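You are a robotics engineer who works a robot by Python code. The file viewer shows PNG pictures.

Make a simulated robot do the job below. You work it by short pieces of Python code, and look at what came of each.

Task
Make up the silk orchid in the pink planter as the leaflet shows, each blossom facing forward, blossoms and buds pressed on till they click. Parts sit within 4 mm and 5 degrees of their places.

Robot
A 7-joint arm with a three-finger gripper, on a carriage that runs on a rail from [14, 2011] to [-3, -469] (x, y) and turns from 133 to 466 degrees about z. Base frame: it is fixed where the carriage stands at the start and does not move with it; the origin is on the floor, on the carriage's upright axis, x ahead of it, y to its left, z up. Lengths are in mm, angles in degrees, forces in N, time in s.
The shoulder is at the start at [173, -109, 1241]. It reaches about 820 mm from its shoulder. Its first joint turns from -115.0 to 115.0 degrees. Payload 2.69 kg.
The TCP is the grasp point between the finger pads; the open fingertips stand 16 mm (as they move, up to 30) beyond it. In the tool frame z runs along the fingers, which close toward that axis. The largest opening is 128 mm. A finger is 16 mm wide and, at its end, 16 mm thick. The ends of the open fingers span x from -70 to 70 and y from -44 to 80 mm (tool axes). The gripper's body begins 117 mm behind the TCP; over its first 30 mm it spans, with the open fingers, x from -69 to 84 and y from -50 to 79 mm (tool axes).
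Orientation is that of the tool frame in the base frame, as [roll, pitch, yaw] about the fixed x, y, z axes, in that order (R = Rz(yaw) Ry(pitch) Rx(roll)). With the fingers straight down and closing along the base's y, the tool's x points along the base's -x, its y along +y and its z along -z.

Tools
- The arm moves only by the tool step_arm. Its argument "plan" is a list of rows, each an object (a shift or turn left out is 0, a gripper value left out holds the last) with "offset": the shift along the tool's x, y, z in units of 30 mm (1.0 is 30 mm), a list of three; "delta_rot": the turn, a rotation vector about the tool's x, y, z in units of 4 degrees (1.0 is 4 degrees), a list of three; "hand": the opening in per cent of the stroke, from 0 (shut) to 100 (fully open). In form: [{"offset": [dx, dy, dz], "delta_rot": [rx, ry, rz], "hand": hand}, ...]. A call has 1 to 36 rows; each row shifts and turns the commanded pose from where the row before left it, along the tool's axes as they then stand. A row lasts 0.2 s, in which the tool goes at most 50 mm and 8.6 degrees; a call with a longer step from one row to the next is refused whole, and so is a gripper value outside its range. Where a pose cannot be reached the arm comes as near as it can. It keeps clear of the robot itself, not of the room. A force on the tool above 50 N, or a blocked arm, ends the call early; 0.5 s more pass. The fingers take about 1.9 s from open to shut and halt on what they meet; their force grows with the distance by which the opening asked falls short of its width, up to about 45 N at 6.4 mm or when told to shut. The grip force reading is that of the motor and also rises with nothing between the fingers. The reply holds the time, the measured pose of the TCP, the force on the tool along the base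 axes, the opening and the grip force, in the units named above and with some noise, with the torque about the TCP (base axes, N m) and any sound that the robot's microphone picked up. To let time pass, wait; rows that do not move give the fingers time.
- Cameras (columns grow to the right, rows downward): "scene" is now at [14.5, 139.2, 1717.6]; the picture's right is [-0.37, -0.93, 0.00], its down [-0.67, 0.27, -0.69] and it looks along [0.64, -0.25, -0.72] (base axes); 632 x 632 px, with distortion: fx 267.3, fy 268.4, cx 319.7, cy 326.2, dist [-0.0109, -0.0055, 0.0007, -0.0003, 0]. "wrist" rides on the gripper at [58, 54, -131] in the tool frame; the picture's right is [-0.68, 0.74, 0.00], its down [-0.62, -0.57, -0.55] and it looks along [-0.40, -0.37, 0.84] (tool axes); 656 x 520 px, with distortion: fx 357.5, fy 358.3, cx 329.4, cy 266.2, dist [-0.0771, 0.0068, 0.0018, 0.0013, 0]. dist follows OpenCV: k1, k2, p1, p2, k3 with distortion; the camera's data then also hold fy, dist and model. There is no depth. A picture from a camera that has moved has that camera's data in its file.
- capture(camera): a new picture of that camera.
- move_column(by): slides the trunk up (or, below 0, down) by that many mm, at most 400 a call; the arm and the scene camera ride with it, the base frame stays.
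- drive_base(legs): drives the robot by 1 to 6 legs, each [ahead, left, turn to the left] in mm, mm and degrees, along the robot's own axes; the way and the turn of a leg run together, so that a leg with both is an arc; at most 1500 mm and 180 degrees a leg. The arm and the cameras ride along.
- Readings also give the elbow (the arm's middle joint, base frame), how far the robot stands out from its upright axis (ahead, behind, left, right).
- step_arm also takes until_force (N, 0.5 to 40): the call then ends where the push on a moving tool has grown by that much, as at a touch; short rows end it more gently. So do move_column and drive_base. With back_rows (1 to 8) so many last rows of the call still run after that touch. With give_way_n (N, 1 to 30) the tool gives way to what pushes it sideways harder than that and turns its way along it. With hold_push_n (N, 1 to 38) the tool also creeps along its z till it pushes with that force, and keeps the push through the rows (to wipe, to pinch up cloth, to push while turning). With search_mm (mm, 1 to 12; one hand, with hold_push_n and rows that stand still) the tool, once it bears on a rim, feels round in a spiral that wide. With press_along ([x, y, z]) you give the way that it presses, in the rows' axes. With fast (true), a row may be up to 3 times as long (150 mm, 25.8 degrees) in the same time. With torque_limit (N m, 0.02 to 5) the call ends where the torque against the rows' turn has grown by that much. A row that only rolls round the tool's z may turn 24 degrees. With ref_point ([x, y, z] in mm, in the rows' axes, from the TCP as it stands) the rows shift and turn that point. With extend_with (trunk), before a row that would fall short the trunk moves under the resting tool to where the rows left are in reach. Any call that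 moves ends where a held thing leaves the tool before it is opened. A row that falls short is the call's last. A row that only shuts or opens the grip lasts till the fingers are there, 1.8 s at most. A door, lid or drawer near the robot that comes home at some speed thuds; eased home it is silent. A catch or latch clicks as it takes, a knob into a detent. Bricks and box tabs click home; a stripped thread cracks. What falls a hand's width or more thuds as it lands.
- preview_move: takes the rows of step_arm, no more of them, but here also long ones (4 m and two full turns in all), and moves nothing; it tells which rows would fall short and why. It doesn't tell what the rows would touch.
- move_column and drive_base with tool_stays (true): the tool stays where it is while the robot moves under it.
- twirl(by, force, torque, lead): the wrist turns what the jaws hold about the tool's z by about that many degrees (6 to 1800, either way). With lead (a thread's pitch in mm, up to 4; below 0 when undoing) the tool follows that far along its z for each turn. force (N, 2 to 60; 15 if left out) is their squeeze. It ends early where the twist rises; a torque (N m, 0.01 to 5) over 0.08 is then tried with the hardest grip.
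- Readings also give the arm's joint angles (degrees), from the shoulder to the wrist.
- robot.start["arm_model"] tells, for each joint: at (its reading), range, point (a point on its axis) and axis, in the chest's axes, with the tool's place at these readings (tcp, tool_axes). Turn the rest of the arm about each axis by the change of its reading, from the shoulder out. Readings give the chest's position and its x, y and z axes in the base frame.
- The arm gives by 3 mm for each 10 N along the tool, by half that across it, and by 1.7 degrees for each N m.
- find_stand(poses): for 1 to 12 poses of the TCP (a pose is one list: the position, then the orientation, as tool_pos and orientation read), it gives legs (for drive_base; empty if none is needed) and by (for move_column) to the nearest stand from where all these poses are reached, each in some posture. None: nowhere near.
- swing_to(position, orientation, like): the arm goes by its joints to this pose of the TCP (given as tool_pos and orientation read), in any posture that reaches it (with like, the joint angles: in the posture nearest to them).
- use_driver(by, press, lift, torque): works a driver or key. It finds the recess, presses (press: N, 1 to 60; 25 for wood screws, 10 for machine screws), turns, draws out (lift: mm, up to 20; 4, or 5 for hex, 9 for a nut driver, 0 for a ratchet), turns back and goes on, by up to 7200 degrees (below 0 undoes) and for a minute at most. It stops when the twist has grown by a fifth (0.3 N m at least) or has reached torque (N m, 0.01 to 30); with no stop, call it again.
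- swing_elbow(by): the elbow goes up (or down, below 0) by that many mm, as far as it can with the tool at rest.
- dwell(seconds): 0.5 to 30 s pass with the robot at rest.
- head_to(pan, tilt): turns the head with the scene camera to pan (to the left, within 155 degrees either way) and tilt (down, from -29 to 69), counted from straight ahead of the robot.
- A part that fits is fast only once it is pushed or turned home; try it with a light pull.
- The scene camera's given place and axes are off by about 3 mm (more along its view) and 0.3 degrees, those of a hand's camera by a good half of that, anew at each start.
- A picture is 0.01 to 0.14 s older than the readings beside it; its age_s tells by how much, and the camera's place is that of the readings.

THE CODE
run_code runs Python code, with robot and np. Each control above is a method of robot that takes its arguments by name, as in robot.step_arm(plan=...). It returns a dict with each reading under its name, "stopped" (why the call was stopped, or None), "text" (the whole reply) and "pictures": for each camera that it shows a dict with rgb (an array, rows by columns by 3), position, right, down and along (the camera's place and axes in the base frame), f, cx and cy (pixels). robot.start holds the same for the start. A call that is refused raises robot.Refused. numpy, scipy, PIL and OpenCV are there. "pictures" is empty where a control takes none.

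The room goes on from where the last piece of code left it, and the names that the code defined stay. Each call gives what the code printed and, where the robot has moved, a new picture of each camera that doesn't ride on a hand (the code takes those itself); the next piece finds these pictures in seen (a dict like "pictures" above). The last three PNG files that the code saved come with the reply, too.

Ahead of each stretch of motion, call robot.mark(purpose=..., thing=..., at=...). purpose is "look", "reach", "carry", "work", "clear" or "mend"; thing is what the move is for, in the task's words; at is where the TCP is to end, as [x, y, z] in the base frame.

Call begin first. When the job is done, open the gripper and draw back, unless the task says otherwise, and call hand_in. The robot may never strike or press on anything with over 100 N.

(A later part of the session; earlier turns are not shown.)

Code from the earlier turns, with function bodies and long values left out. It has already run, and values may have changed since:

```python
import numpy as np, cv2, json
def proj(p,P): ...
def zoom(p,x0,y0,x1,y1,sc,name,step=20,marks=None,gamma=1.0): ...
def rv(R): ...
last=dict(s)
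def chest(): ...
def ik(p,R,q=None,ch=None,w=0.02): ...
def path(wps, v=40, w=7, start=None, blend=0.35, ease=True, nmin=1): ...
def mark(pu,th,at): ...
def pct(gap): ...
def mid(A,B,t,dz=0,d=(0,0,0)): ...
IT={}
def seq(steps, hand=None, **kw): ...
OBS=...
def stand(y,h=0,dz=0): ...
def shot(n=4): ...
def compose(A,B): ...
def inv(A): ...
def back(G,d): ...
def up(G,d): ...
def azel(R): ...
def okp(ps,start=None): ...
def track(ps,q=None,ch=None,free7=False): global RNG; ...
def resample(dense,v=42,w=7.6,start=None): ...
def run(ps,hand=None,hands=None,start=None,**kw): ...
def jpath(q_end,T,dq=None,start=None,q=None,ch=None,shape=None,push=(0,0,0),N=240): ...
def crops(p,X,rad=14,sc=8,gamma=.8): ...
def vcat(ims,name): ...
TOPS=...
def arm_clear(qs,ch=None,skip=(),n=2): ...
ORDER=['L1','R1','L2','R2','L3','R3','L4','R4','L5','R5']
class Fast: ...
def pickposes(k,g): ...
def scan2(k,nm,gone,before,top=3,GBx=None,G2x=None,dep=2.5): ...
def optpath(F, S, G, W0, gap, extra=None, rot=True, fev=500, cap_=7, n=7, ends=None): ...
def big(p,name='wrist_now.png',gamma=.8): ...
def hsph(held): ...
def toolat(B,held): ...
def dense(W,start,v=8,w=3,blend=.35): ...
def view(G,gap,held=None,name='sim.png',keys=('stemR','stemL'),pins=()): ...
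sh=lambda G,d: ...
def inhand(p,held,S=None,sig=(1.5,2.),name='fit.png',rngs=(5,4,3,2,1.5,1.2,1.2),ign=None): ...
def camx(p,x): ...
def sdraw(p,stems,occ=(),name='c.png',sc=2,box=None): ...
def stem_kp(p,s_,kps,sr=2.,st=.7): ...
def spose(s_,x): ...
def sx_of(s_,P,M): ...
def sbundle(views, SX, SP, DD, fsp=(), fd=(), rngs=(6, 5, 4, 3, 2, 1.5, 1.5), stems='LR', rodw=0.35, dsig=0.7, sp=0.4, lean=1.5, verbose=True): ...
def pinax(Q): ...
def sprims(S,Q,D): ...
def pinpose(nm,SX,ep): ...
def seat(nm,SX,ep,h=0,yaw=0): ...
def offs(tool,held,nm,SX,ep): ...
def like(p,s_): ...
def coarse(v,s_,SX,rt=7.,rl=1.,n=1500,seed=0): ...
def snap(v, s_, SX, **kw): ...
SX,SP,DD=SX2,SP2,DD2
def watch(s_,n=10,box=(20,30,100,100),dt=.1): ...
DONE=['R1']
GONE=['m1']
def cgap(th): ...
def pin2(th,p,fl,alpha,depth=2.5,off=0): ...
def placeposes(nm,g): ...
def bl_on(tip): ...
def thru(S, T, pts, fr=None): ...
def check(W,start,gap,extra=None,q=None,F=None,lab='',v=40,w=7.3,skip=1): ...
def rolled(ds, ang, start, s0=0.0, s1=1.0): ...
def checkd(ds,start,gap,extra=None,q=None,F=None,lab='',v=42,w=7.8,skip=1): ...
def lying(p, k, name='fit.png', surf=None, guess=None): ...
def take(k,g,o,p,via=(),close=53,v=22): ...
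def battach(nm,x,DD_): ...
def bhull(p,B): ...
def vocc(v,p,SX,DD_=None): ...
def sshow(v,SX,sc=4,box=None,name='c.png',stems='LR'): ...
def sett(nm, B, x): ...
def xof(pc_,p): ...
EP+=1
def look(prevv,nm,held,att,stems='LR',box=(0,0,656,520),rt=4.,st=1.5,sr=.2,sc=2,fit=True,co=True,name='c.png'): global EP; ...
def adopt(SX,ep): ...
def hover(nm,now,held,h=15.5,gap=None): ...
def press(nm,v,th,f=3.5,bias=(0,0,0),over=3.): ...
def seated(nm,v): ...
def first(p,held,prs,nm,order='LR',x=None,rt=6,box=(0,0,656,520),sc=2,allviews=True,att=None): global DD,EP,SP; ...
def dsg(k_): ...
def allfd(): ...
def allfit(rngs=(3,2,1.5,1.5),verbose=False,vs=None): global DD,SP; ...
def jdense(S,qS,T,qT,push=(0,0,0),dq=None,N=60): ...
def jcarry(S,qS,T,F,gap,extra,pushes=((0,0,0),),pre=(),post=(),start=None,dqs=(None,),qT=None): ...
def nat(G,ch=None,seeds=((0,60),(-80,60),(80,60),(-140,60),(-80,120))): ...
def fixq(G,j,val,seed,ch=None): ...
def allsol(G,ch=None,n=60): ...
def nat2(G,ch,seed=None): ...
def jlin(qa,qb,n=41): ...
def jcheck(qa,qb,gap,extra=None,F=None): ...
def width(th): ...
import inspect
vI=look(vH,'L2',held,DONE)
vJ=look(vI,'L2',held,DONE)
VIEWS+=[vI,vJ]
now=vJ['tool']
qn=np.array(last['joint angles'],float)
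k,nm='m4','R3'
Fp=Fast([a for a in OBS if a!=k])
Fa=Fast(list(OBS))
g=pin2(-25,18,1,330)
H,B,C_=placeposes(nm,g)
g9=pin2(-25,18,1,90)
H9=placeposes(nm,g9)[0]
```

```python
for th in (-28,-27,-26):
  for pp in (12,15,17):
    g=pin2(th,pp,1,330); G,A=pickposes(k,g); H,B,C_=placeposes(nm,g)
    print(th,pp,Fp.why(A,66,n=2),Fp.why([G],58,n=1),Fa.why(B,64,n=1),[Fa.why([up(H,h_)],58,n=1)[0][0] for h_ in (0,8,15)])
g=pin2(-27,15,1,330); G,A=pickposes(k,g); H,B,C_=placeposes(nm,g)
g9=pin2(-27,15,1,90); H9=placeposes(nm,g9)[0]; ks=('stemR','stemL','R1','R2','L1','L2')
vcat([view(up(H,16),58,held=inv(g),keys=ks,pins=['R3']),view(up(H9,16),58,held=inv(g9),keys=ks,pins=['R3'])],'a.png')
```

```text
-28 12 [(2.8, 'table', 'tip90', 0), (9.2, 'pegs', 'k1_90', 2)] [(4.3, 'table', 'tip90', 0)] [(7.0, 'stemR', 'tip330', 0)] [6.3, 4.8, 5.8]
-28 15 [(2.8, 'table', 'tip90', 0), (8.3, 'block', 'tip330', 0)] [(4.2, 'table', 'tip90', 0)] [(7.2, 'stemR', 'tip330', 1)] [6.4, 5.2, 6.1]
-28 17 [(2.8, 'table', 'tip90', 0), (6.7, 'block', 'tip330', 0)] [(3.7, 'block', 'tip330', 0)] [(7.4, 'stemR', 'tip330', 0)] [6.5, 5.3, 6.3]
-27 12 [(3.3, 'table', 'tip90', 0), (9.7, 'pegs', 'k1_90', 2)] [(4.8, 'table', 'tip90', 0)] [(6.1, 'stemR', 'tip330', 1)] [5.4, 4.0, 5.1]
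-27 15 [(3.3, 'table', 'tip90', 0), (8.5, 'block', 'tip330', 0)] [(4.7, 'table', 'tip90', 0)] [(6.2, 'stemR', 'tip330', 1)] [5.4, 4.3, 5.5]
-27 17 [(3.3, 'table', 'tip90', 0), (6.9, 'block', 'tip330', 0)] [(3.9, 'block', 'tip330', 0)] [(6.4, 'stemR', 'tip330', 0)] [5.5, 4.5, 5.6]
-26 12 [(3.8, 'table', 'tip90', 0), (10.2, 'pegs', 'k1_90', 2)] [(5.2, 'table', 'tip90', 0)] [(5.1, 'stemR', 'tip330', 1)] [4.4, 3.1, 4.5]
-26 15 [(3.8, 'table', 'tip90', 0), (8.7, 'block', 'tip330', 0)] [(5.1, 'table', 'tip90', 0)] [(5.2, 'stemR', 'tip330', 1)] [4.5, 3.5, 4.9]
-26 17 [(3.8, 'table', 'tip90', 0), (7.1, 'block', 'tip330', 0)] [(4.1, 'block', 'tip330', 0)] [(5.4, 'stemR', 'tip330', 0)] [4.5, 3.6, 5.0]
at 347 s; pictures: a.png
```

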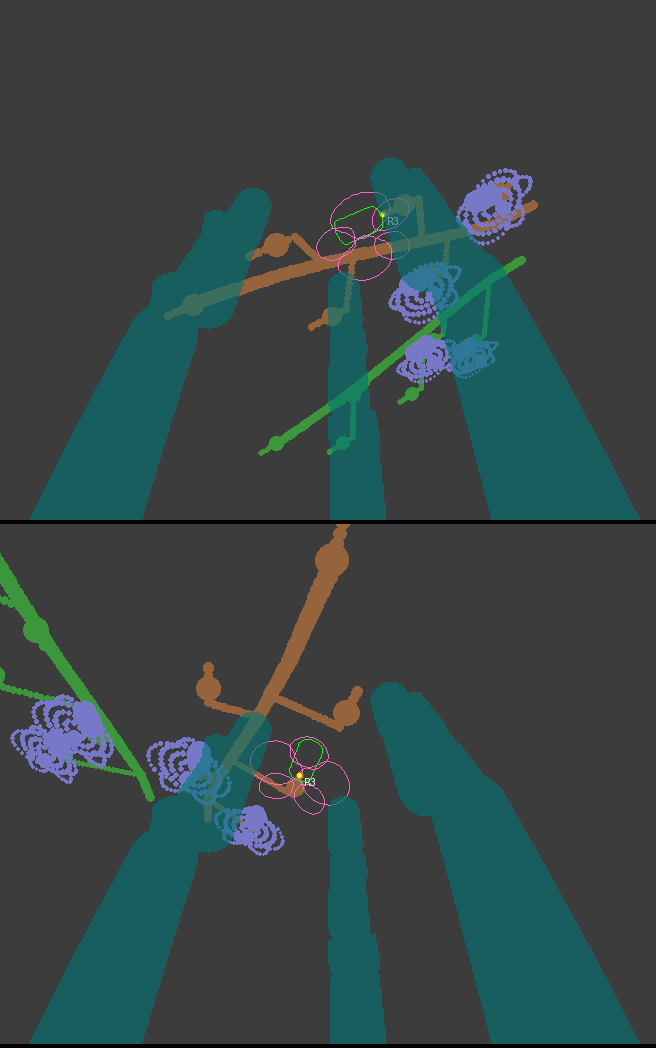

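```python
T=back(G,45); print(T[0].round(),azel(T[1]))
Fa=Fast(list(OBS))
print('release',[(gp,Fast([a for a in OBS if a!='L2']).why([now],gp,n=2)) for gp in (58,62,64,66)])
for d in [(-36,-8,0),(-36,-14,-3),(-38,0,4),(-36,-6,6)]:
    B1=sh(now,d); print(d,Fa.why(dense([B1],now,v=3),63,n=3))
B1=sh(now,(-38,-8,3))
for pts,fr in [([(490,-330,1010),(560,-455,930)],[.3,.7]),([(495,-340,1010),(580,-470,920)],[.3,.7]),([(500,-320,1020),(540,-450,960)],[.3,.7])]:
    W=[B1]+thru(B1,T,pts,fr)+[T]; ps,q1=check(W,now,63,skip=5); print(okp(ps,start=now))
```

```text
[ 716. -458.  844.] (np.float64(-178.2), np.float64(48.7))
release [(58, [(6.2, 'L1', 'tip210', 0), (18.3, 'R2', 'tip90', 0)]), (62, [(4.6, 'L1', 'tip210', 0), (17.0, 'R2', 'tip90', 0)]), (64, [(3.8, 'L1', 'tip210', 0), (16.4, 'R2', 'tip90', 0)]), (66, [(3.1, 'L1', 'tip210', 0), (15.9, 'R2', 'tip90', 0)])]
(-36, -8, 0) [(0.2, 'L2', 'tip210', 0), (20.0, 'R2', 'k1_90', 0), (99.0, 'table', 'palm', 0)]
(-36, -14, -3) [(0.2, 'L2', 'tip210', 0), (19.9, 'R2', 'k1_90', 0), (99.0, 'table', 'palm', 0)]
(-38, 0, 4) [(0.3, 'L2', 'tip210', 0), (20.1, 'R2', 'k1_90', 0), (99.0, 'table', 'palm', 0)]
(-36, -6, 6) [(-0.2, 'L2', 'tip210', 1), (20.1, 'R2', 'k1_90', 0), (99.0, 'table', 'palm', 0)]
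 16 rows; clear [(-8.0, 'leafR', 'k1_210', 41), (12.2, 'pegs', 'tip90', 53), (28.4, 'L2', 'tip210', 0), (50.8, 'table', 'tip210', 57)] of 63 
   q end [  43.  -58.   70.   96.   29.  -33. -132.    0.] err 0.0 |q5|,|q7| max [100. 146.] q6 -131.0 -33.0 arm [(65.6, 'stemR', 'j6', 7), (67.7, 'R1', 'j6', 7)]
(True, 'every row is in reach')
 15 rows; clear [(-0.1, 'leafR', 'tip210', 35), (14.1, 'pegs', 'tip90', 54), (28.2, 'L2', 'tip210', 0), (50.8, 'table', 'tip210', 57)] of 63 
   q end [  42.  -57.   70.   97.   29.  -33. -131.    0.] err 0.0 |q5|,|q7| max [ 99. 146.] q6 -131.0 -33.0 arm [(63.1, 'stemR', 'j6', 7), (65.6, 'R1', 'j6', 7)]
(True, 'every row is in reach')
 17 rows; clear [(-2.5, 'leafR', 'k1_210', 43), (13.2, 'pegs', 'tip90', 55), (27.8, 'L2', 'tip210', 0), (50.8, 'table', 'tip210', 58)] of 64 
   q end [  43.  -59.   70.   96.   29.  -32. -132.    0.] err 0.0 |q5|,|q7| max [ 99. 146.] q6 -131.0 -32.0 arm [(63.1, 'stemR', 'j6', 8), (65.6, 'R1', 'j6', 8)]
(True, 'every row is in reach')
at 347 s; pictures: scene
```

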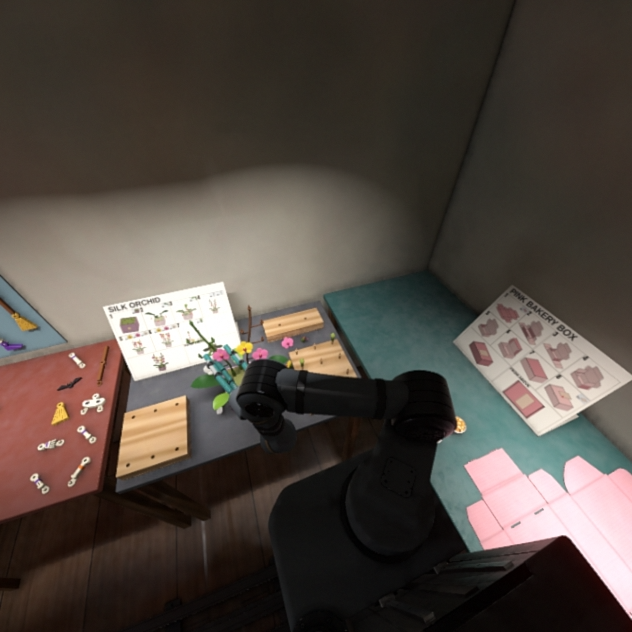

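```python
B1=sh(now,(-38,-8,2))
for pts,fr in [([(495,-340,1020),(575,-470,985),(675,-468,905)],[.25,.6,.9]),([(495,-340,1015),(580,-480,975),(680,-470,895)],[.25,.6,.9]),([(495,-350,1020),(600,-480,975)],[.3,.7])]:
    W=[B1]+thru(B1,T,pts,fr)+[T]; ps,q1=check(W,now,64,skip=5)
print(Fast(['leafR']).why([T,G],66), OBS['leafR'][:,:3].min(0),OBS['leafR'][:,:3].max(0))
```

```text
16 rows; clear [(16.2, 'pegs', 'tip90', 60), (28.2, 'L2', 'tip210', 0), (50.8, 'table', 'tip210', 60)] of 66 
   q end [  40.  -54.   70.   98.   27.  -34. -130.    0.] err 0.0 |q5|,|q7| max [ 99. 146.] q6 -131.0 -34.0 arm [(66.1, 'stemR', 'j6', 7), (72.0, 'R1', 'j6', 7)]
 15 rows; clear [(16.2, 'pegs', 'tip90', 61), (28.0, 'L2', 'tip210', 0), (50.8, 'table', 'tip210', 61)] of 67 
   q end [  39.  -54.   70.   99.   27.  -35. -130.    0.] err 0.0 |q5|,|q7| max [ 99. 146.] q6 -131.0 -35.0 arm [(63.1, 'stemR', 'j6', 7), (65.6, 'R1', 'j6', 7)]
 16 rows; clear [(16.2, 'pegs', 'tip90', 60), (23.9, 'leafR', 'k2_210', 51), (28.2, 'L2', 'tip210', 0), (28.3, 'R1', 'tip210', 25)] of 66 
   q end [  41.  -56.   70.   98.   28.  -34. -131.    0.] err 0.0 |q5|,|q7| max [ 99. 146.] q6 -131.0 -34.0 arm [(66.6, 'stemR', 'j6', 7), (71.0, 'R1', 'j6', 7)]
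[(3.3, 'table', 'tip90', 1)] [ 555.3  -418.9   820.02] [ 609.06 -296.67  899.12]
at 347 s; pictures: none, as the robot has not moved
```

```python
W=[B1]+thru(B1,T,[(495,-340,1020),(575,-470,985),(675,-468,905)],[.25,.6,.9])+[T]; ps,q1=check(W,now,64,skip=5); ok=okp(ps,start=now); print(ok)
if ok[0]:
    mark('clear','magenta blossom',B1[0]); seq([{'g':64}])
    mark('reach','magenta blossom',G[0]); r=run(ps,start=now,hands=[pct(64)]*4+[pct(67)]*(len(ps)-4))
    p=shot(); big(p)
```

```text
16 rows; clear [(16.2, 'pegs', 'tip90', 60), (28.2, 'L2', 'tip210', 0), (50.8, 'table', 'tip210', 60)] of 66 
   q end [  40.  -54.   70.   98.   27.  -34. -130.    0.] err 0.0 |q5|,|q7| max [ 99. 146.] q6 -131.0 -34.0 arm [(66.1, 'stemR', 'j6', 7), (72.0, 'R1', 'j6', 7)]
(True, 'every row is in reach')
t 347.9 pos [549.6, -217.2, 1018.8] ori [67.7, -68.6, 133.1] F [-0.1, 0.3, -0.6] T [0.02, -0.01, -0.01] gap 63.9 gf 0.0 
 q [49.0, -111.1, 81.2, 106.9, 90.0, -131.1, -146.6] chest [-2.2, -465.3, 1207.0]  
  >> mean force: [-0.27, 0.13, -0.14]
  >> joints allow a turn about the tool's z of: [340.0, -70.0]
t 351.6 pos [713.1, -456.4, 843.0] ori [-147.0, -27.2, -53.0] F [-0.7, 0.0, -0.2] T [-0.02, 0.01, 0.0] gap 67.0 gf 0.1 
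 q [38.1, -52.6, 69.8, 100.1, 27.0, -37.1, -128.3] chest [-2.5, -465.5, 1207.8]  
  >> joints allow a turn about the tool's z of: [360.0, -50.0]
 cam-err [-3.27  2.21  0.4 ] [-0.35 -0.38  0.47]
at 352 s; pictures: scene, wrist_now.png
```

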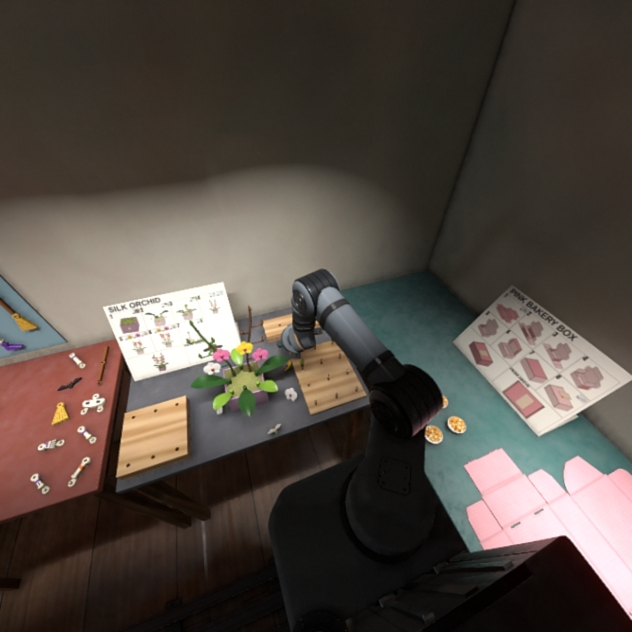

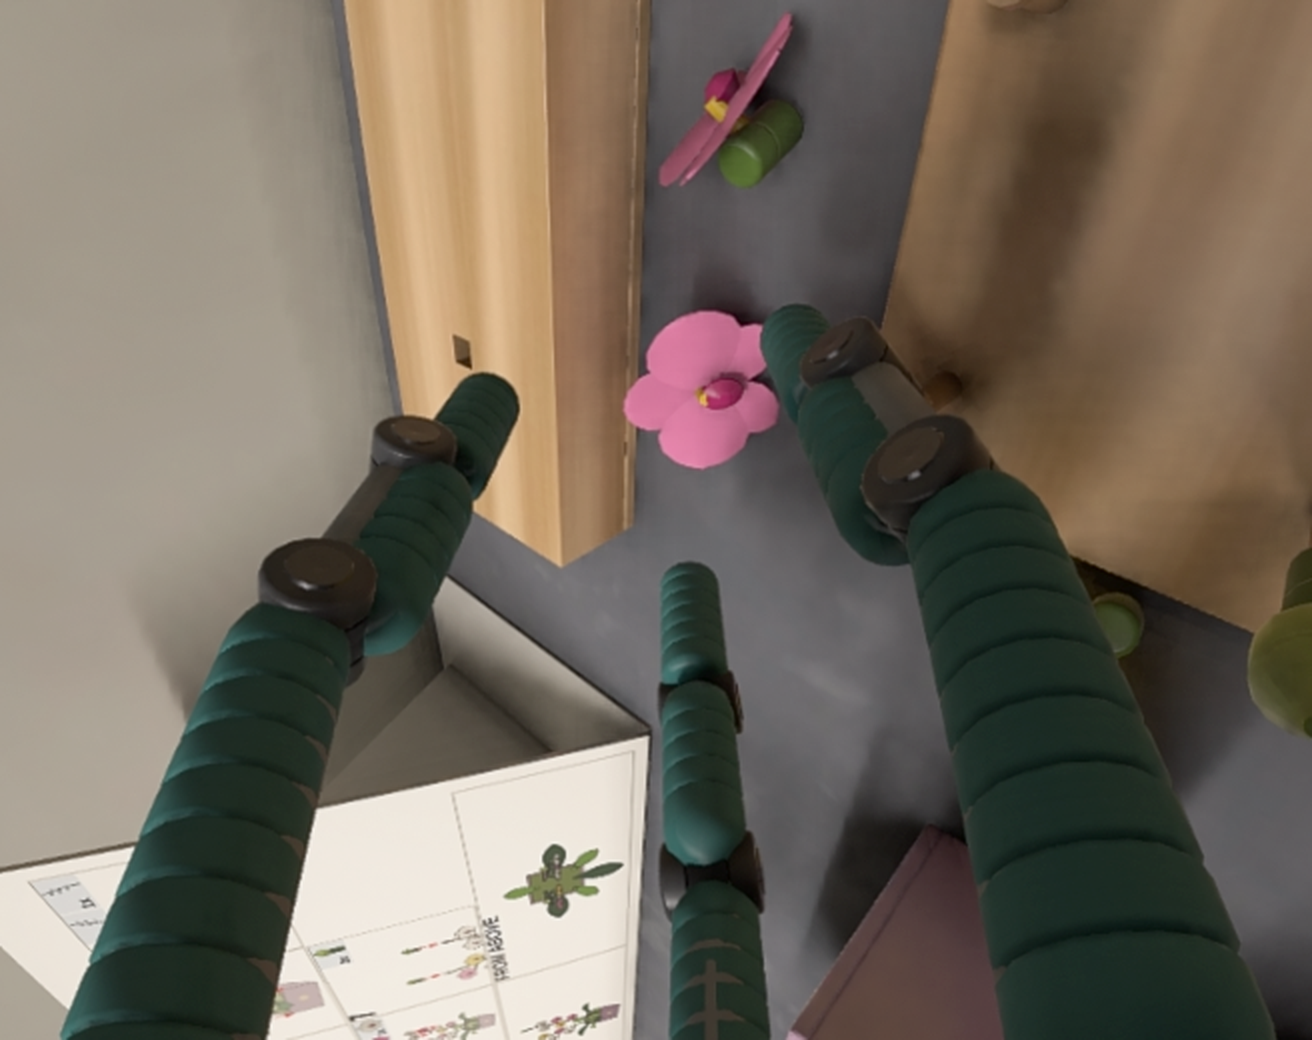

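```python
o=lying(p,k)
zoom(seen['scene'],170,290,320,430,6,'b.png') if False else None
```

```text
m4 seen P [ 747.34 -452.34  785.12] az 176.2 el 33.8 roll 11.2 | map P [ 746.11 -451.45  782.49] az 176.5 el 34.2 roll 11.1 | offset [-1.2  0.9 -2.6] rms 0.09 132 0 sd [0.44 0.29 0.53]
at 352 s; pictures: fit.png
```

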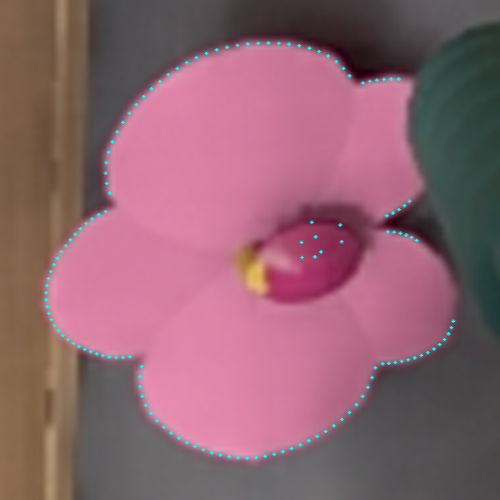

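```python
held,p=take(k,g,o,p)
print(held[0].round(1),inv(g)[0].round(1),rv(held[1]@inv(g)[1].T).round(1))
```

```text
way in [(3.1, 'table', 'tip90', 12), (8.5, 'pegs', 'k1_90', 3)] blossom [(3.1, 'table', 'tip90', 16)]
t 353.8 pos [747.1, -459.7, 811.2] ori [-147.0, -27.0, -53.9] F [0.2, -0.9, 1.2] T [-0.01, 0.0, -0.01] gap 67.0 gf 0.1 
 q [33.6, -45.2, 77.4, 87.9, 24.8, -31.7, -131.1] chest [-2.2, -465.5, 1207.8]  
  >> joints allow a turn about the tool's z of: [360.0, -40.0]
 cam-err [ 3.73 -2.51  2.82] [ 0.12  0.04 -0.22]
t 355.0 pos [746.8, -459.6, 811.6] ori [-147.0, -27.0, -53.9] F [-0.1, -0.4, 0.4] T [0.01, 0.03, -0.01] gap 60.8 gf 43.5 
 q [33.6, -45.3, 77.3, 88.0, 24.8, -31.7, -131.1] chest [-2.4, -465.4, 1207.8]  
  >> mean force: [0.01, 0.07, 0.36]
  >> joints allow a turn about the tool's z of: [360.0, -40.0]
in hand: shift [-0.26  0.72 -0.22] turn(blossom axes) [-0.74 -0.74  0.61] rms 0.11 99 0 sd [0.52 0.48 0.63 0.36 0.46 0.24]
[-16.2   9.9  20.6] [-16.    9.2  20.8] [-1.1  0.3 -0.3]
at 355 s; pictures: scene, fit.png, wrist_now.png
```

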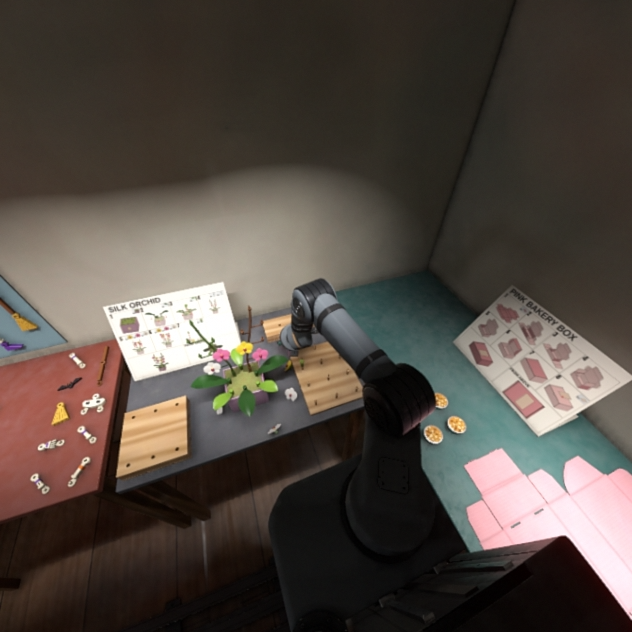

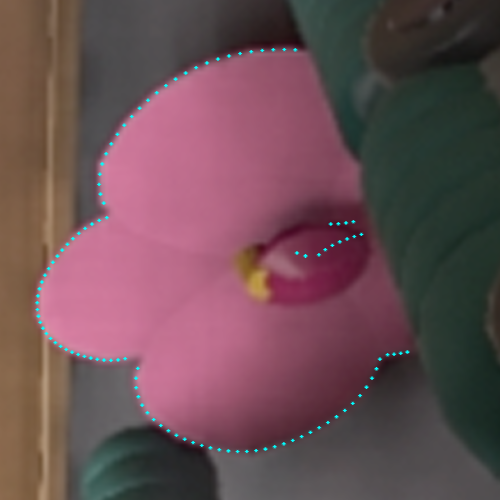

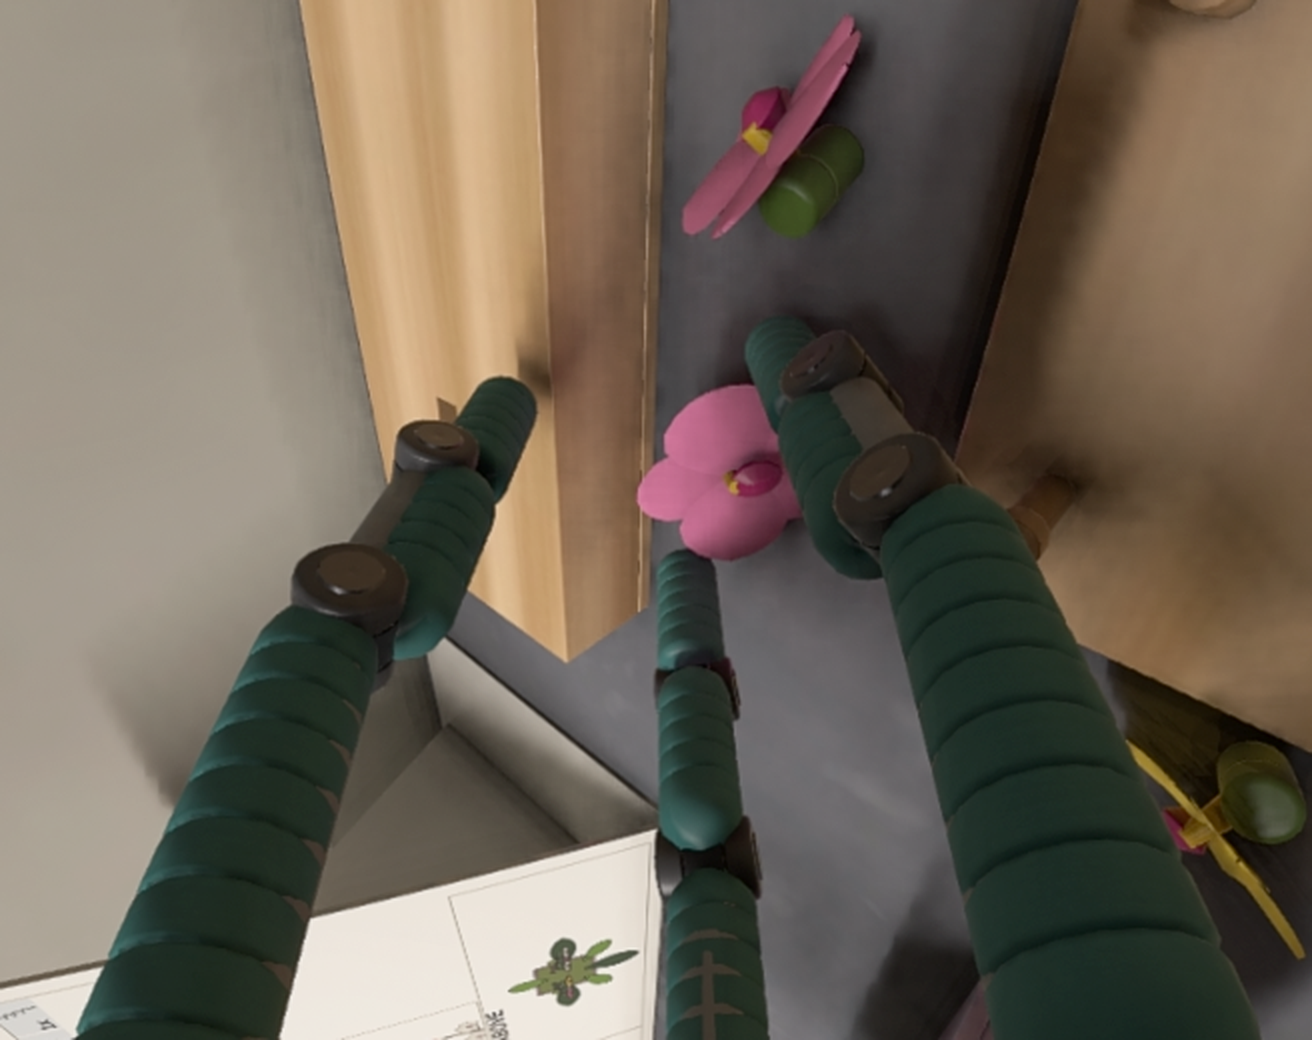

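```python
OBS.pop(k); GONE.append(k); now=compose((IT[k]['P'],IT[k]['R']),inv(held)); d0=now[0]-p['tool'][0]; print(d0.round(1)); now=(p['tool'][0]+[-1.2,.9,-2.6],p['tool'][1])
H=toolat(seat(nm,SX,EP),held); Fa=Fast(list(OBS)); ex=hsph(held)
for d in [(-22,0,23),(-22,-8,20),(-25,-12,20),(-15,-15,20),(-10,-20,18),(-30,-5,22)]:
    P_=sh(H,d); print(d,Fa.why([P_],61,extra=ex,n=2),Fa.why(dense([up(H,15)],P_,v=3),61,extra=ex,n=2))
```

```text
[-2.8  2.1 -3. ]
(-22, 0, 23) [(7.7, 'stemR', 'tip330', 0), (99.0, 'table', 'palm', 0)] [(2.6, 'stemR', 'held', 8), (99.0, 'table', 'wrist', 0)]
(-22, -8, 20) [(13.4, 'stemR', 'tip330', 0), (99.0, 'table', 'palm', 0)] [(2.6, 'stemR', 'held', 8), (99.0, 'table', 'palm', 0)]
(-25, -12, 20) [(18.0, 'stemR', 'tip330', 0), (99.0, 'table', 'palm', 0)] [(2.6, 'stemR', 'held', 10), (99.0, 'table', 'palm', 0)]
(-15, -15, 20) [(18.1, 'stemR', 'held', 0)] [(2.6, 'stemR', 'held', 8)]
(-10, -20, 18) [(14.7, 'stemR', 'tip210', 0)] [(2.6, 'stemR', 'held', 8)]
(-30, -5, 22) [(14.7, 'stemR', 'tip330', 0), (99.0, 'table', 'palm', 0)] [(2.6, 'stemR', 'held', 11), (99.0, 'table', 'wrist', 0)]
at 355 s; pictures: none, as the robot has not moved
```

```python
P_=sh(H,(-22,-12,21)); U1=sh(now,(-8,0,35))
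for pts,fr in [([(680,-475,930),(575,-455,1060)],[.2,.75]),([(670,-475,950),(560,-440,1075)],[.25,.8]),([(640,-480,985),(545,-430,1075)],[.4,.85])]:
    W2=[U1]+thru(U1,P_,pts,fr)+[P_]; ps,q1=check(W2,now,61,extra=ex,skip=3)
print(okp(ps,start=now))
```

```text
11 rows; clear [(17.3, 'stemR', 'tip210', 43), (18.5, 'm3', 'tip90', 0), (25.2, 'pegs', 'k1_90', 0), (27.8, 'table', 'held', 0)] of 51 
   q end [  53. -103.   32.  144.   64.  -73. -101.    0.] err 0.0 |q5|,|q7| max [ 64. 131.] q6 -73.0 -32.0 arm [(58.4, 'leafR', 'j6', 0), (61.4, 'stemR', 'j6', 0)]
 12 rows; clear [(17.4, 'stemR', 'tip330', 48), (18.5, 'm3', 'tip90', 0), (25.1, 'pegs', 'k1_90', 0), (27.5, 'table', 'held', 0)] of 52 
   q end [  54. -104.   32.  144.   64.  -72. -102.    0.] err 0.0 |q5|,|q7| max [ 64. 131.] q6 -72.0 -32.0 arm [(57.1, 'leafR', 'j6', 0), (61.5, 'stemR', 'j6', 0)]
 12 rows; clear [(17.4, 'stemR', 'tip330', 49), (18.5, 'm3', 'tip90', 0), (25.1, 'pegs', 'k1_90', 0), (27.4, 'table', 'held', 0)] of 53 
   q end [  56. -106.   33.  142.   64.  -71. -103.    0.] err 0.0 |q5|,|q7| max [ 64. 131.] q6 -71.0 -32.0 arm [(57.3, 'leafR', 'j6', 0), (61.5, 'stemR', 'j6', 0)]
(True, 'every row is in reach')
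at 355 s; pictures: scene
```

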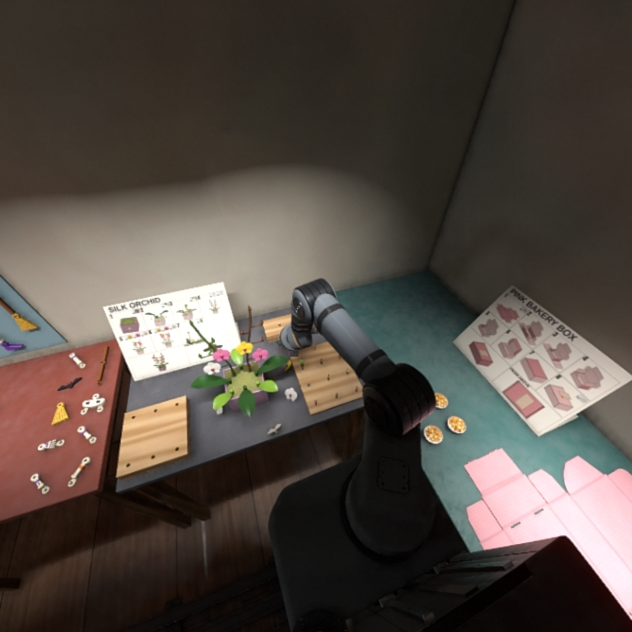

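```python
W2=[U1]+thru(U1,P_,[(670,-475,950),(560,-440,1075)],[.25,.8])+[P_]; ps,q1=check(W2,now,61,extra=ex,skip=3); ok=okp(ps,start=now); print(ok)
if ok[0]:
    mark('carry','magenta blossom',H[0]); r=run(ps,start=now)
    pH=shot(); h1=inhand(pH,held); big(pH); print({a:proj(pH,np.array([TOPS[a]]))[0].round(1).tolist() for a in TOPS})
```

```text
12 rows; clear [(17.4, 'stemR', 'tip330', 48), (18.5, 'm3', 'tip90', 0), (25.1, 'pegs', 'k1_90', 0), (27.5, 'table', 'held', 0)] of 52 
   q end [  54. -104.   32.  144.   64.  -72. -102.    0.] err 0.0 |q5|,|q7| max [ 64. 131.] q6 -72.0 -32.0 arm [(57.1, 'leafR', 'j6', 0), (61.5, 'stemR', 'j6', 0)]
(True, 'every row is in reach')
t 357.9 pos [546.8, -374.4, 1080.0] ori [-118.8, -25.2, -68.5] F [-0.7, 0.0, -1.0] T [0.0, 0.01, -0.01] gap 60.8 gf 43.0 
 q [70.0, -115.9, 34.6, 134.1, 60.8, -65.3, -109.1] chest [-2.9, -466.0, 1206.6]  
  >> joints allow a turn about the tool's z of: [290.0, -70.0]
 cam-err [-2.23 -3.71  1.59] [ 0.19 -0.06  0.16]
in hand: shift [ 0.01  0.02 -0.03] turn(blossom axes) [ 0.28 -0.4   0.01] rms 0.11 99 0 sd [0.66 0.53 0.27 0.33 0.44 0.24]
{'B': 498.5, 'L': 529.1, 'FL': 570.3, 'F': 587.6, 'R': 550.2, 'FR': 602.0}
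at 358 s; pictures: scene, fit.png, wrist_now.png
```

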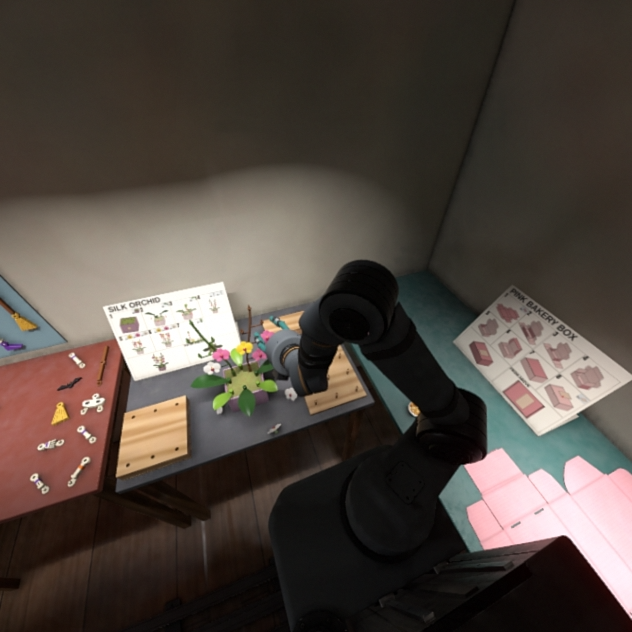

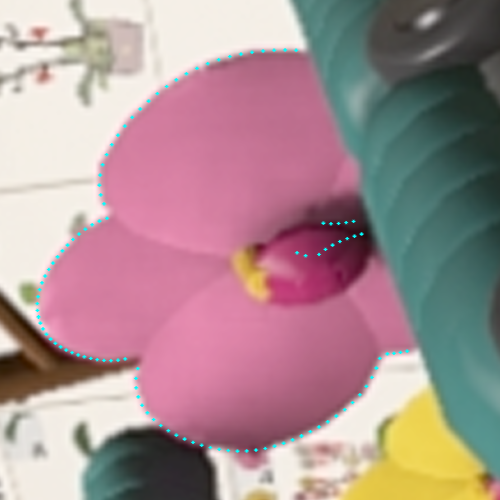

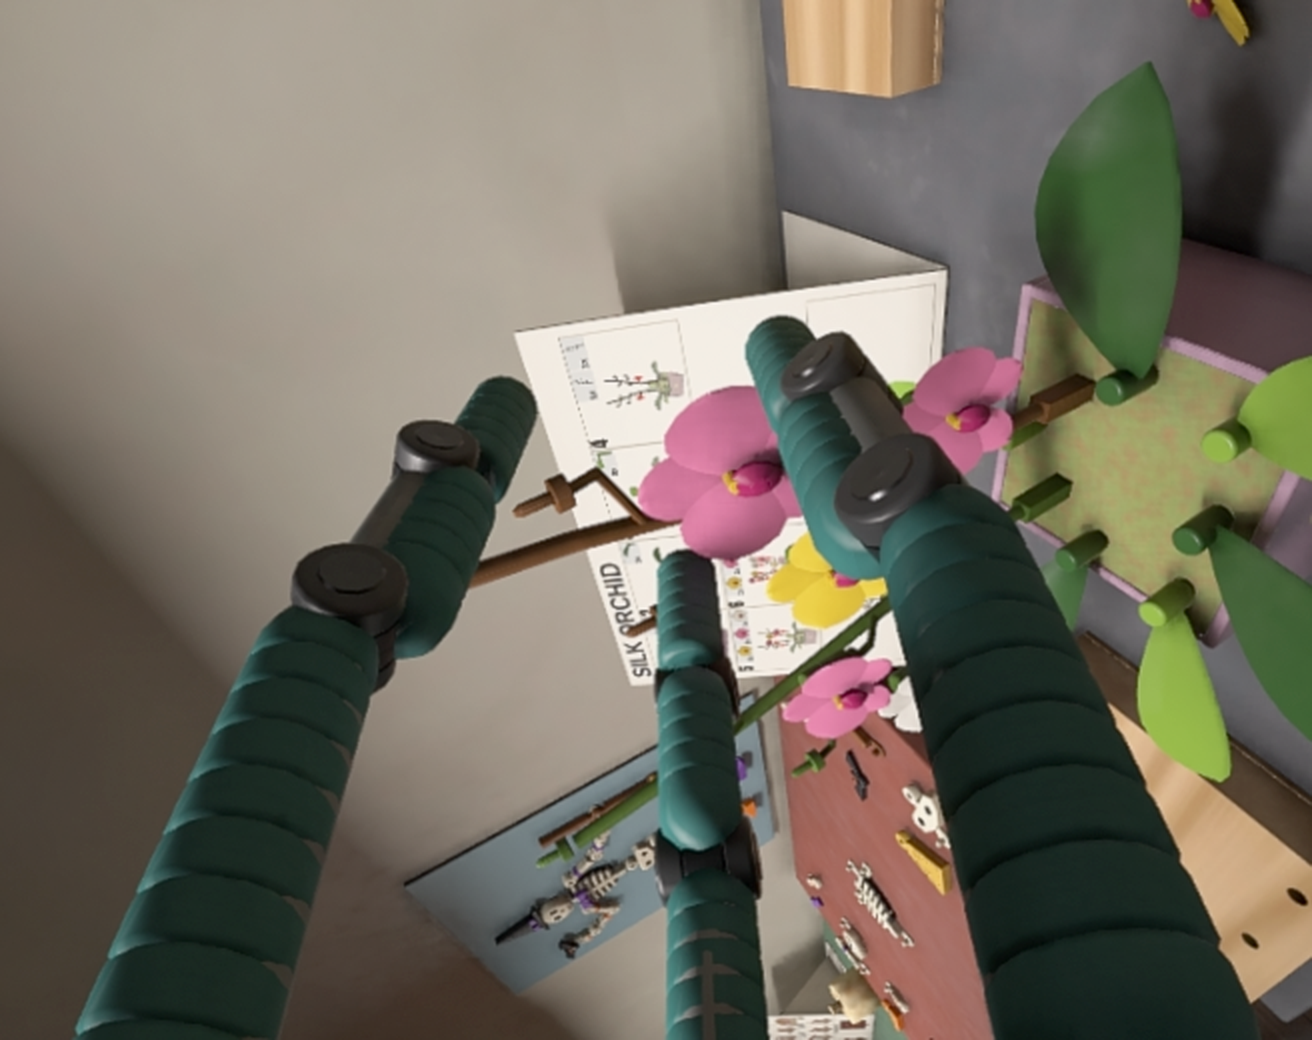

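```python
ks_=['L','FL','F','R','FR']; print(proj(pH,np.array([TOPS[a] for a in ks_])).round(1))
crops(pH,[(534,279),(577,305),(594,269.5),(555,195),(609,222.5)],rad=14,sc=9).save('a.png')
```

```text
[[529.1 278.5]
 [570.3 305.1]
 [587.6 269.4]
 [550.2 196.1]
 [602.  223.5]]
[[534.0, 279.0], [577.0, 305.0], [594.0, 269.5], [555.0, 195.0], [609.0, 222.5]]
at 358 s; pictures: a.png
```

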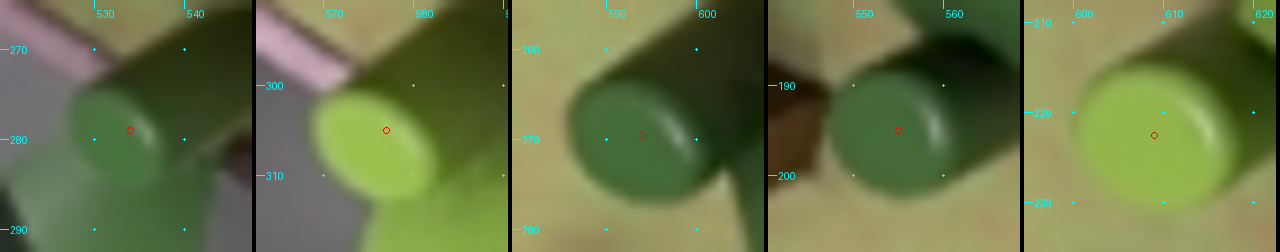

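```python
prs=[(np.array(TOPS[a]),u) for a,u in zip(ks_,[(532.4,279.9),(575.7,306.4),(593.5,270.4),(554.7,195.5),(609,223)])]
vH=first(pH,held,prs,'R3')
```

```text
pnp [ 6.2   4.31 -1.44  0.02  0.39 -0.19] res px [ 0.4 -0.2 -0.3  0.4  0.1 -0.2  0.1 -0.1 -0.3  0.1] sd [2.46 1.43 2.24]
coarse L [ 1.1  1.8 -2.5  0.3  0.2] score 0.22
coarse R [ 1.5  2.9 -1.2 -0.5 -0.1] score 0.45
cam [ 5.14  4.04 -0.18 -0.08  0.31 -0.25] {'pts': [0.5, -0.3, -0.3, 0.1, -0.0, -0.4, 0.3, 0.0, -0.5, 0.1], 'L': (0.39, 251), 'R': (0.52, 206), 'R1': (0.15, 115), 'R2': (0.26, 73), 'L1': (0.12, 26), 'L2': (0.2, 171)}
stem (16, 'L') [-0.09  0.15  0.23 -1.15 -0.29 -0.26]
stem (16, 'R') [ 0.41 -0.37 -0.37  0.35  0.4   0.19]
mouth over collar 21.02 side [-20.01 -13.85   0.05] turn off [ 0.8  0.2 -0.1]
all: cam [ 5.4   4.03 -0.04 -0.08  0.37 -0.24] {'pts': [0.5, -0.3, -0.3, 0.1, -0.0, -0.4, 0.2, 0.1, -0.5, 0.1], 'L': (0.36, 250), 'R': (0.46, 206), 'R1': (0.16, 115), 'R2': (0.25, 73), 'L1': (0.15, 25), 'L2': (0.15, 170)} [[0.12, 0.19, 0.24, -1.19, -0.22, -0.04], [0.25, -0.36, -0.32, 0.35, 0.48, 0.38]] fo -0.20
{'L1': [-0.1, 0.2, 0.7], 'L2': [-0.1, -0.0, 0.5], 'L3': [0.4, -0.1, 0.1], 'L4': [-0.2, 0.0, 0.5], 'L5': [0.7, -0.1, -0.4], 'Lt': [0.3, -0.1, 0.5], 'R1': [-0.0, 0.2, 0.7], 'R2': [-0.1, 0.1, 0.4], 'R3': [0.2, -0.1, -0.1], 'R4': [-0.1, 0.0, 0.6], 'R5': [0.6, -0.1, -0.3], 'Rt': [0.3, -0.1, 0.5], 'Rb1': [-0.2, 0.9, 0.7], 'Rr1': [-0.1, -0.7, -0.3], 'Rb2': [0.2, 0.5, 0.4], 'Rr2': [-0.1, -0.3, -0.2], 'Lb1': [0.1, 0.2, 0.3], 'Lr1': [0.2, 0.0, -0.0], 'Lb2': [0.0, 0.4, 0.2], 'Lr2': [0.2, 0.5, 0.2]}
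mouth over collar 20.93 side [-20.17 -13.84   0.08] turn off [ 0.8  0.2 -0.1]
at 358 s; pictures: c.png
```

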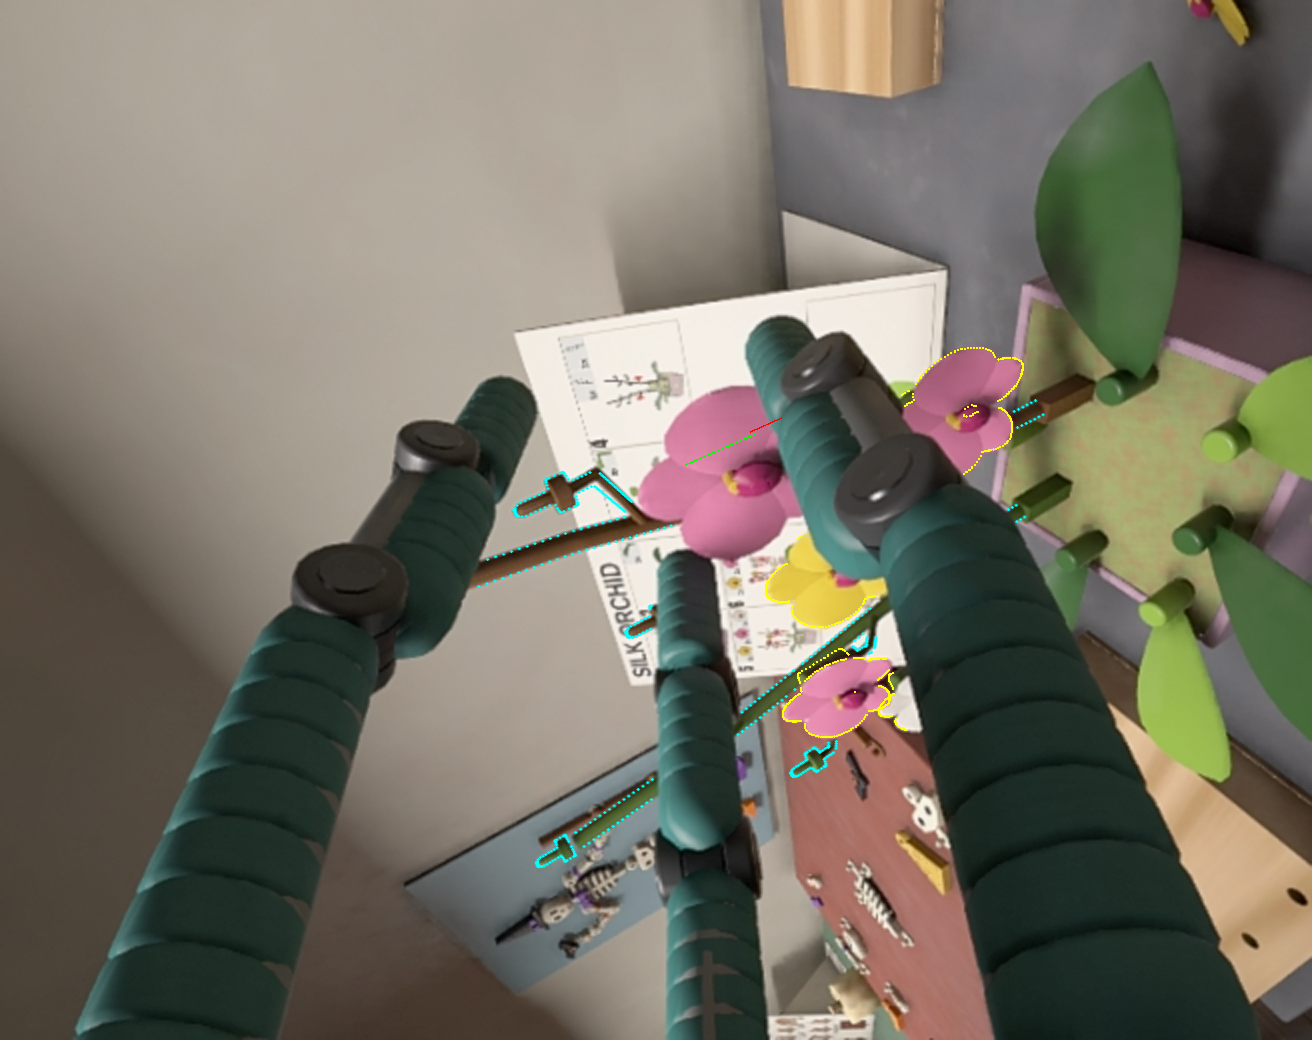

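```python
r=hover('R3',vH['tool'],held,h=16)
vI=look(vH,'R3',held,DONE)
```

```text
move [20.  14.4 -4.9] [(3.7, 'stemR', 'held', 9)] down [(5.6, 'stemR', 'tip330', 1), (99.0, 'table', 'wrist', 0)]
t 359.0 pos [569.1, -362.0, 1075.4] ori [-118.8, -26.1, -68.3] F [-0.1, 0.1, 0.6] T [0.01, 0.02, -0.01] gap 60.8 gf 43.2 
 q [66.6, -112.4, 37.1, 129.7, 61.3, -63.7, -112.0] chest [-2.8, -465.9, 1206.6]  
  >> joints allow a turn about the tool's z of: [290.0, -70.0]
 cam-err [-3.19 -4.35  0.27] [ 0.15 -0.41  0.26]
in hand: shift [ 0.05  0.01 -0.1 ] turn(blossom axes) [ 0.41 -0.41  0.05] rms 0.11 99 0 sd [0.67 0.54 0.28 0.34 0.44 0.24]
coarse R [ 2.2  0.1 -1.1 -0.3  0.3] score 0.48
cam [-1.12  0.09  0.41  0.01  0.07  0.06] {'L': (0.28, 243), 'R': (0.55, 180), 'R1': (0.13, 135), 'R2': (0.14, 73), 'L1': (0.05, 10), 'L2': (0.18, 136)}
stem (17, 'L') [ 0.11  0.17  0.33 -1.09 -0.17 -0.04]
stem (17, 'R') [ 0.07 -0.19 -0.4   0.4   0.58  0.43]
mouth over collar 15.89 side [ 0.78 -0.68 -0.01] turn off [-0.1 -0.5 -0.3]
at 359 s; pictures: scene, c.png
```

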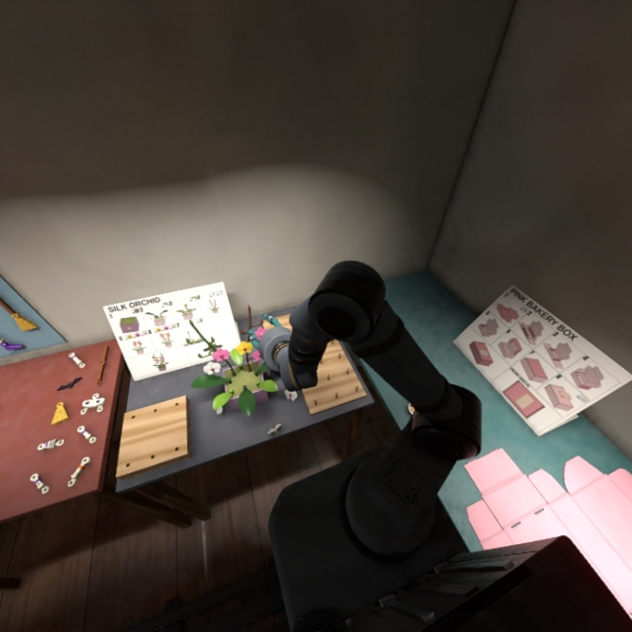

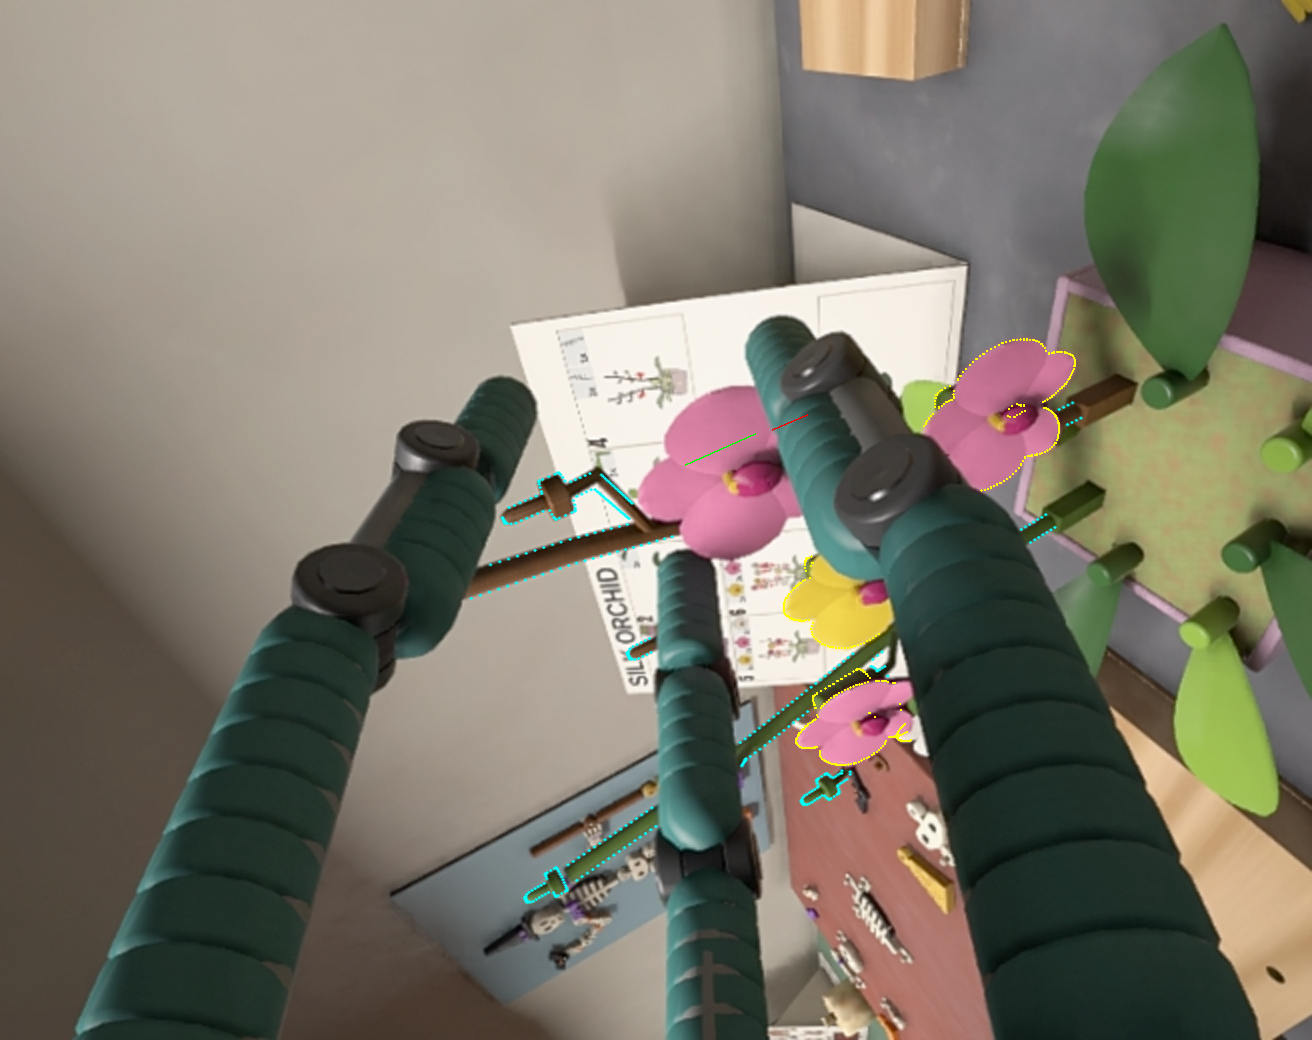

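```python
r=press('R3',vI,'magenta blossom',bias=(0,0,0))
vJ=look(vI,'R3',held,DONE)
```

```text
t 360.7 pos [567.9, -361.3, 1070.9] ori [-118.7, -25.9, -68.3] F [0.4, 0.0, 0.6] T [0.04, -0.04, -0.01] gap 60.8 gf 42.7 
 q [66.7, -112.5, 37.9, 129.7, 61.2, -64.6, -111.0] chest [-3.1, -466.0, 1206.5] STOP stopped in row 6: the force on the tool changed by as much as was asked; the commanded pose now lies on the row's line, as far along as the tool got
  >> joints allow a turn about the tool's z of: [290.0, -70.0]
  >> stopped in row 6: the force on the tool changed by as much as was asked; the commanded pose now lies on the row's line, as far along as the tool got
in hand: shift [-0.21 -0.15  0.47] turn(blossom axes) [ 0.32 -0.11 -0.01] rms 0.1 99 0 sd [0.66 0.53 0.27 0.35 0.44 0.24]
coarse R [-0.9 -0.2 -2.3 -0.4  0.1] score 0.44
cam [-1.06 -0.68  1.79  0.02  0.01 -0.  ] {'L': (0.27, 271), 'R': (0.35, 185), 'R1': (0.18, 129), 'R2': (0.14, 74), 'L1': (0.15, 19), 'L2': (0.13, 159)}
stem (18, 'L') [-0.15  0.12  0.16 -0.96 -0.29 -0.09]
stem (18, 'R') [ 0.32 -0.01 -0.45  0.75 -0.02  0.42]
mouth over collar 12.18 side [1.6  0.56 0.01] turn off [-0.3  0.2 -0. ]
at 361 s; pictures: scene, c.png
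```

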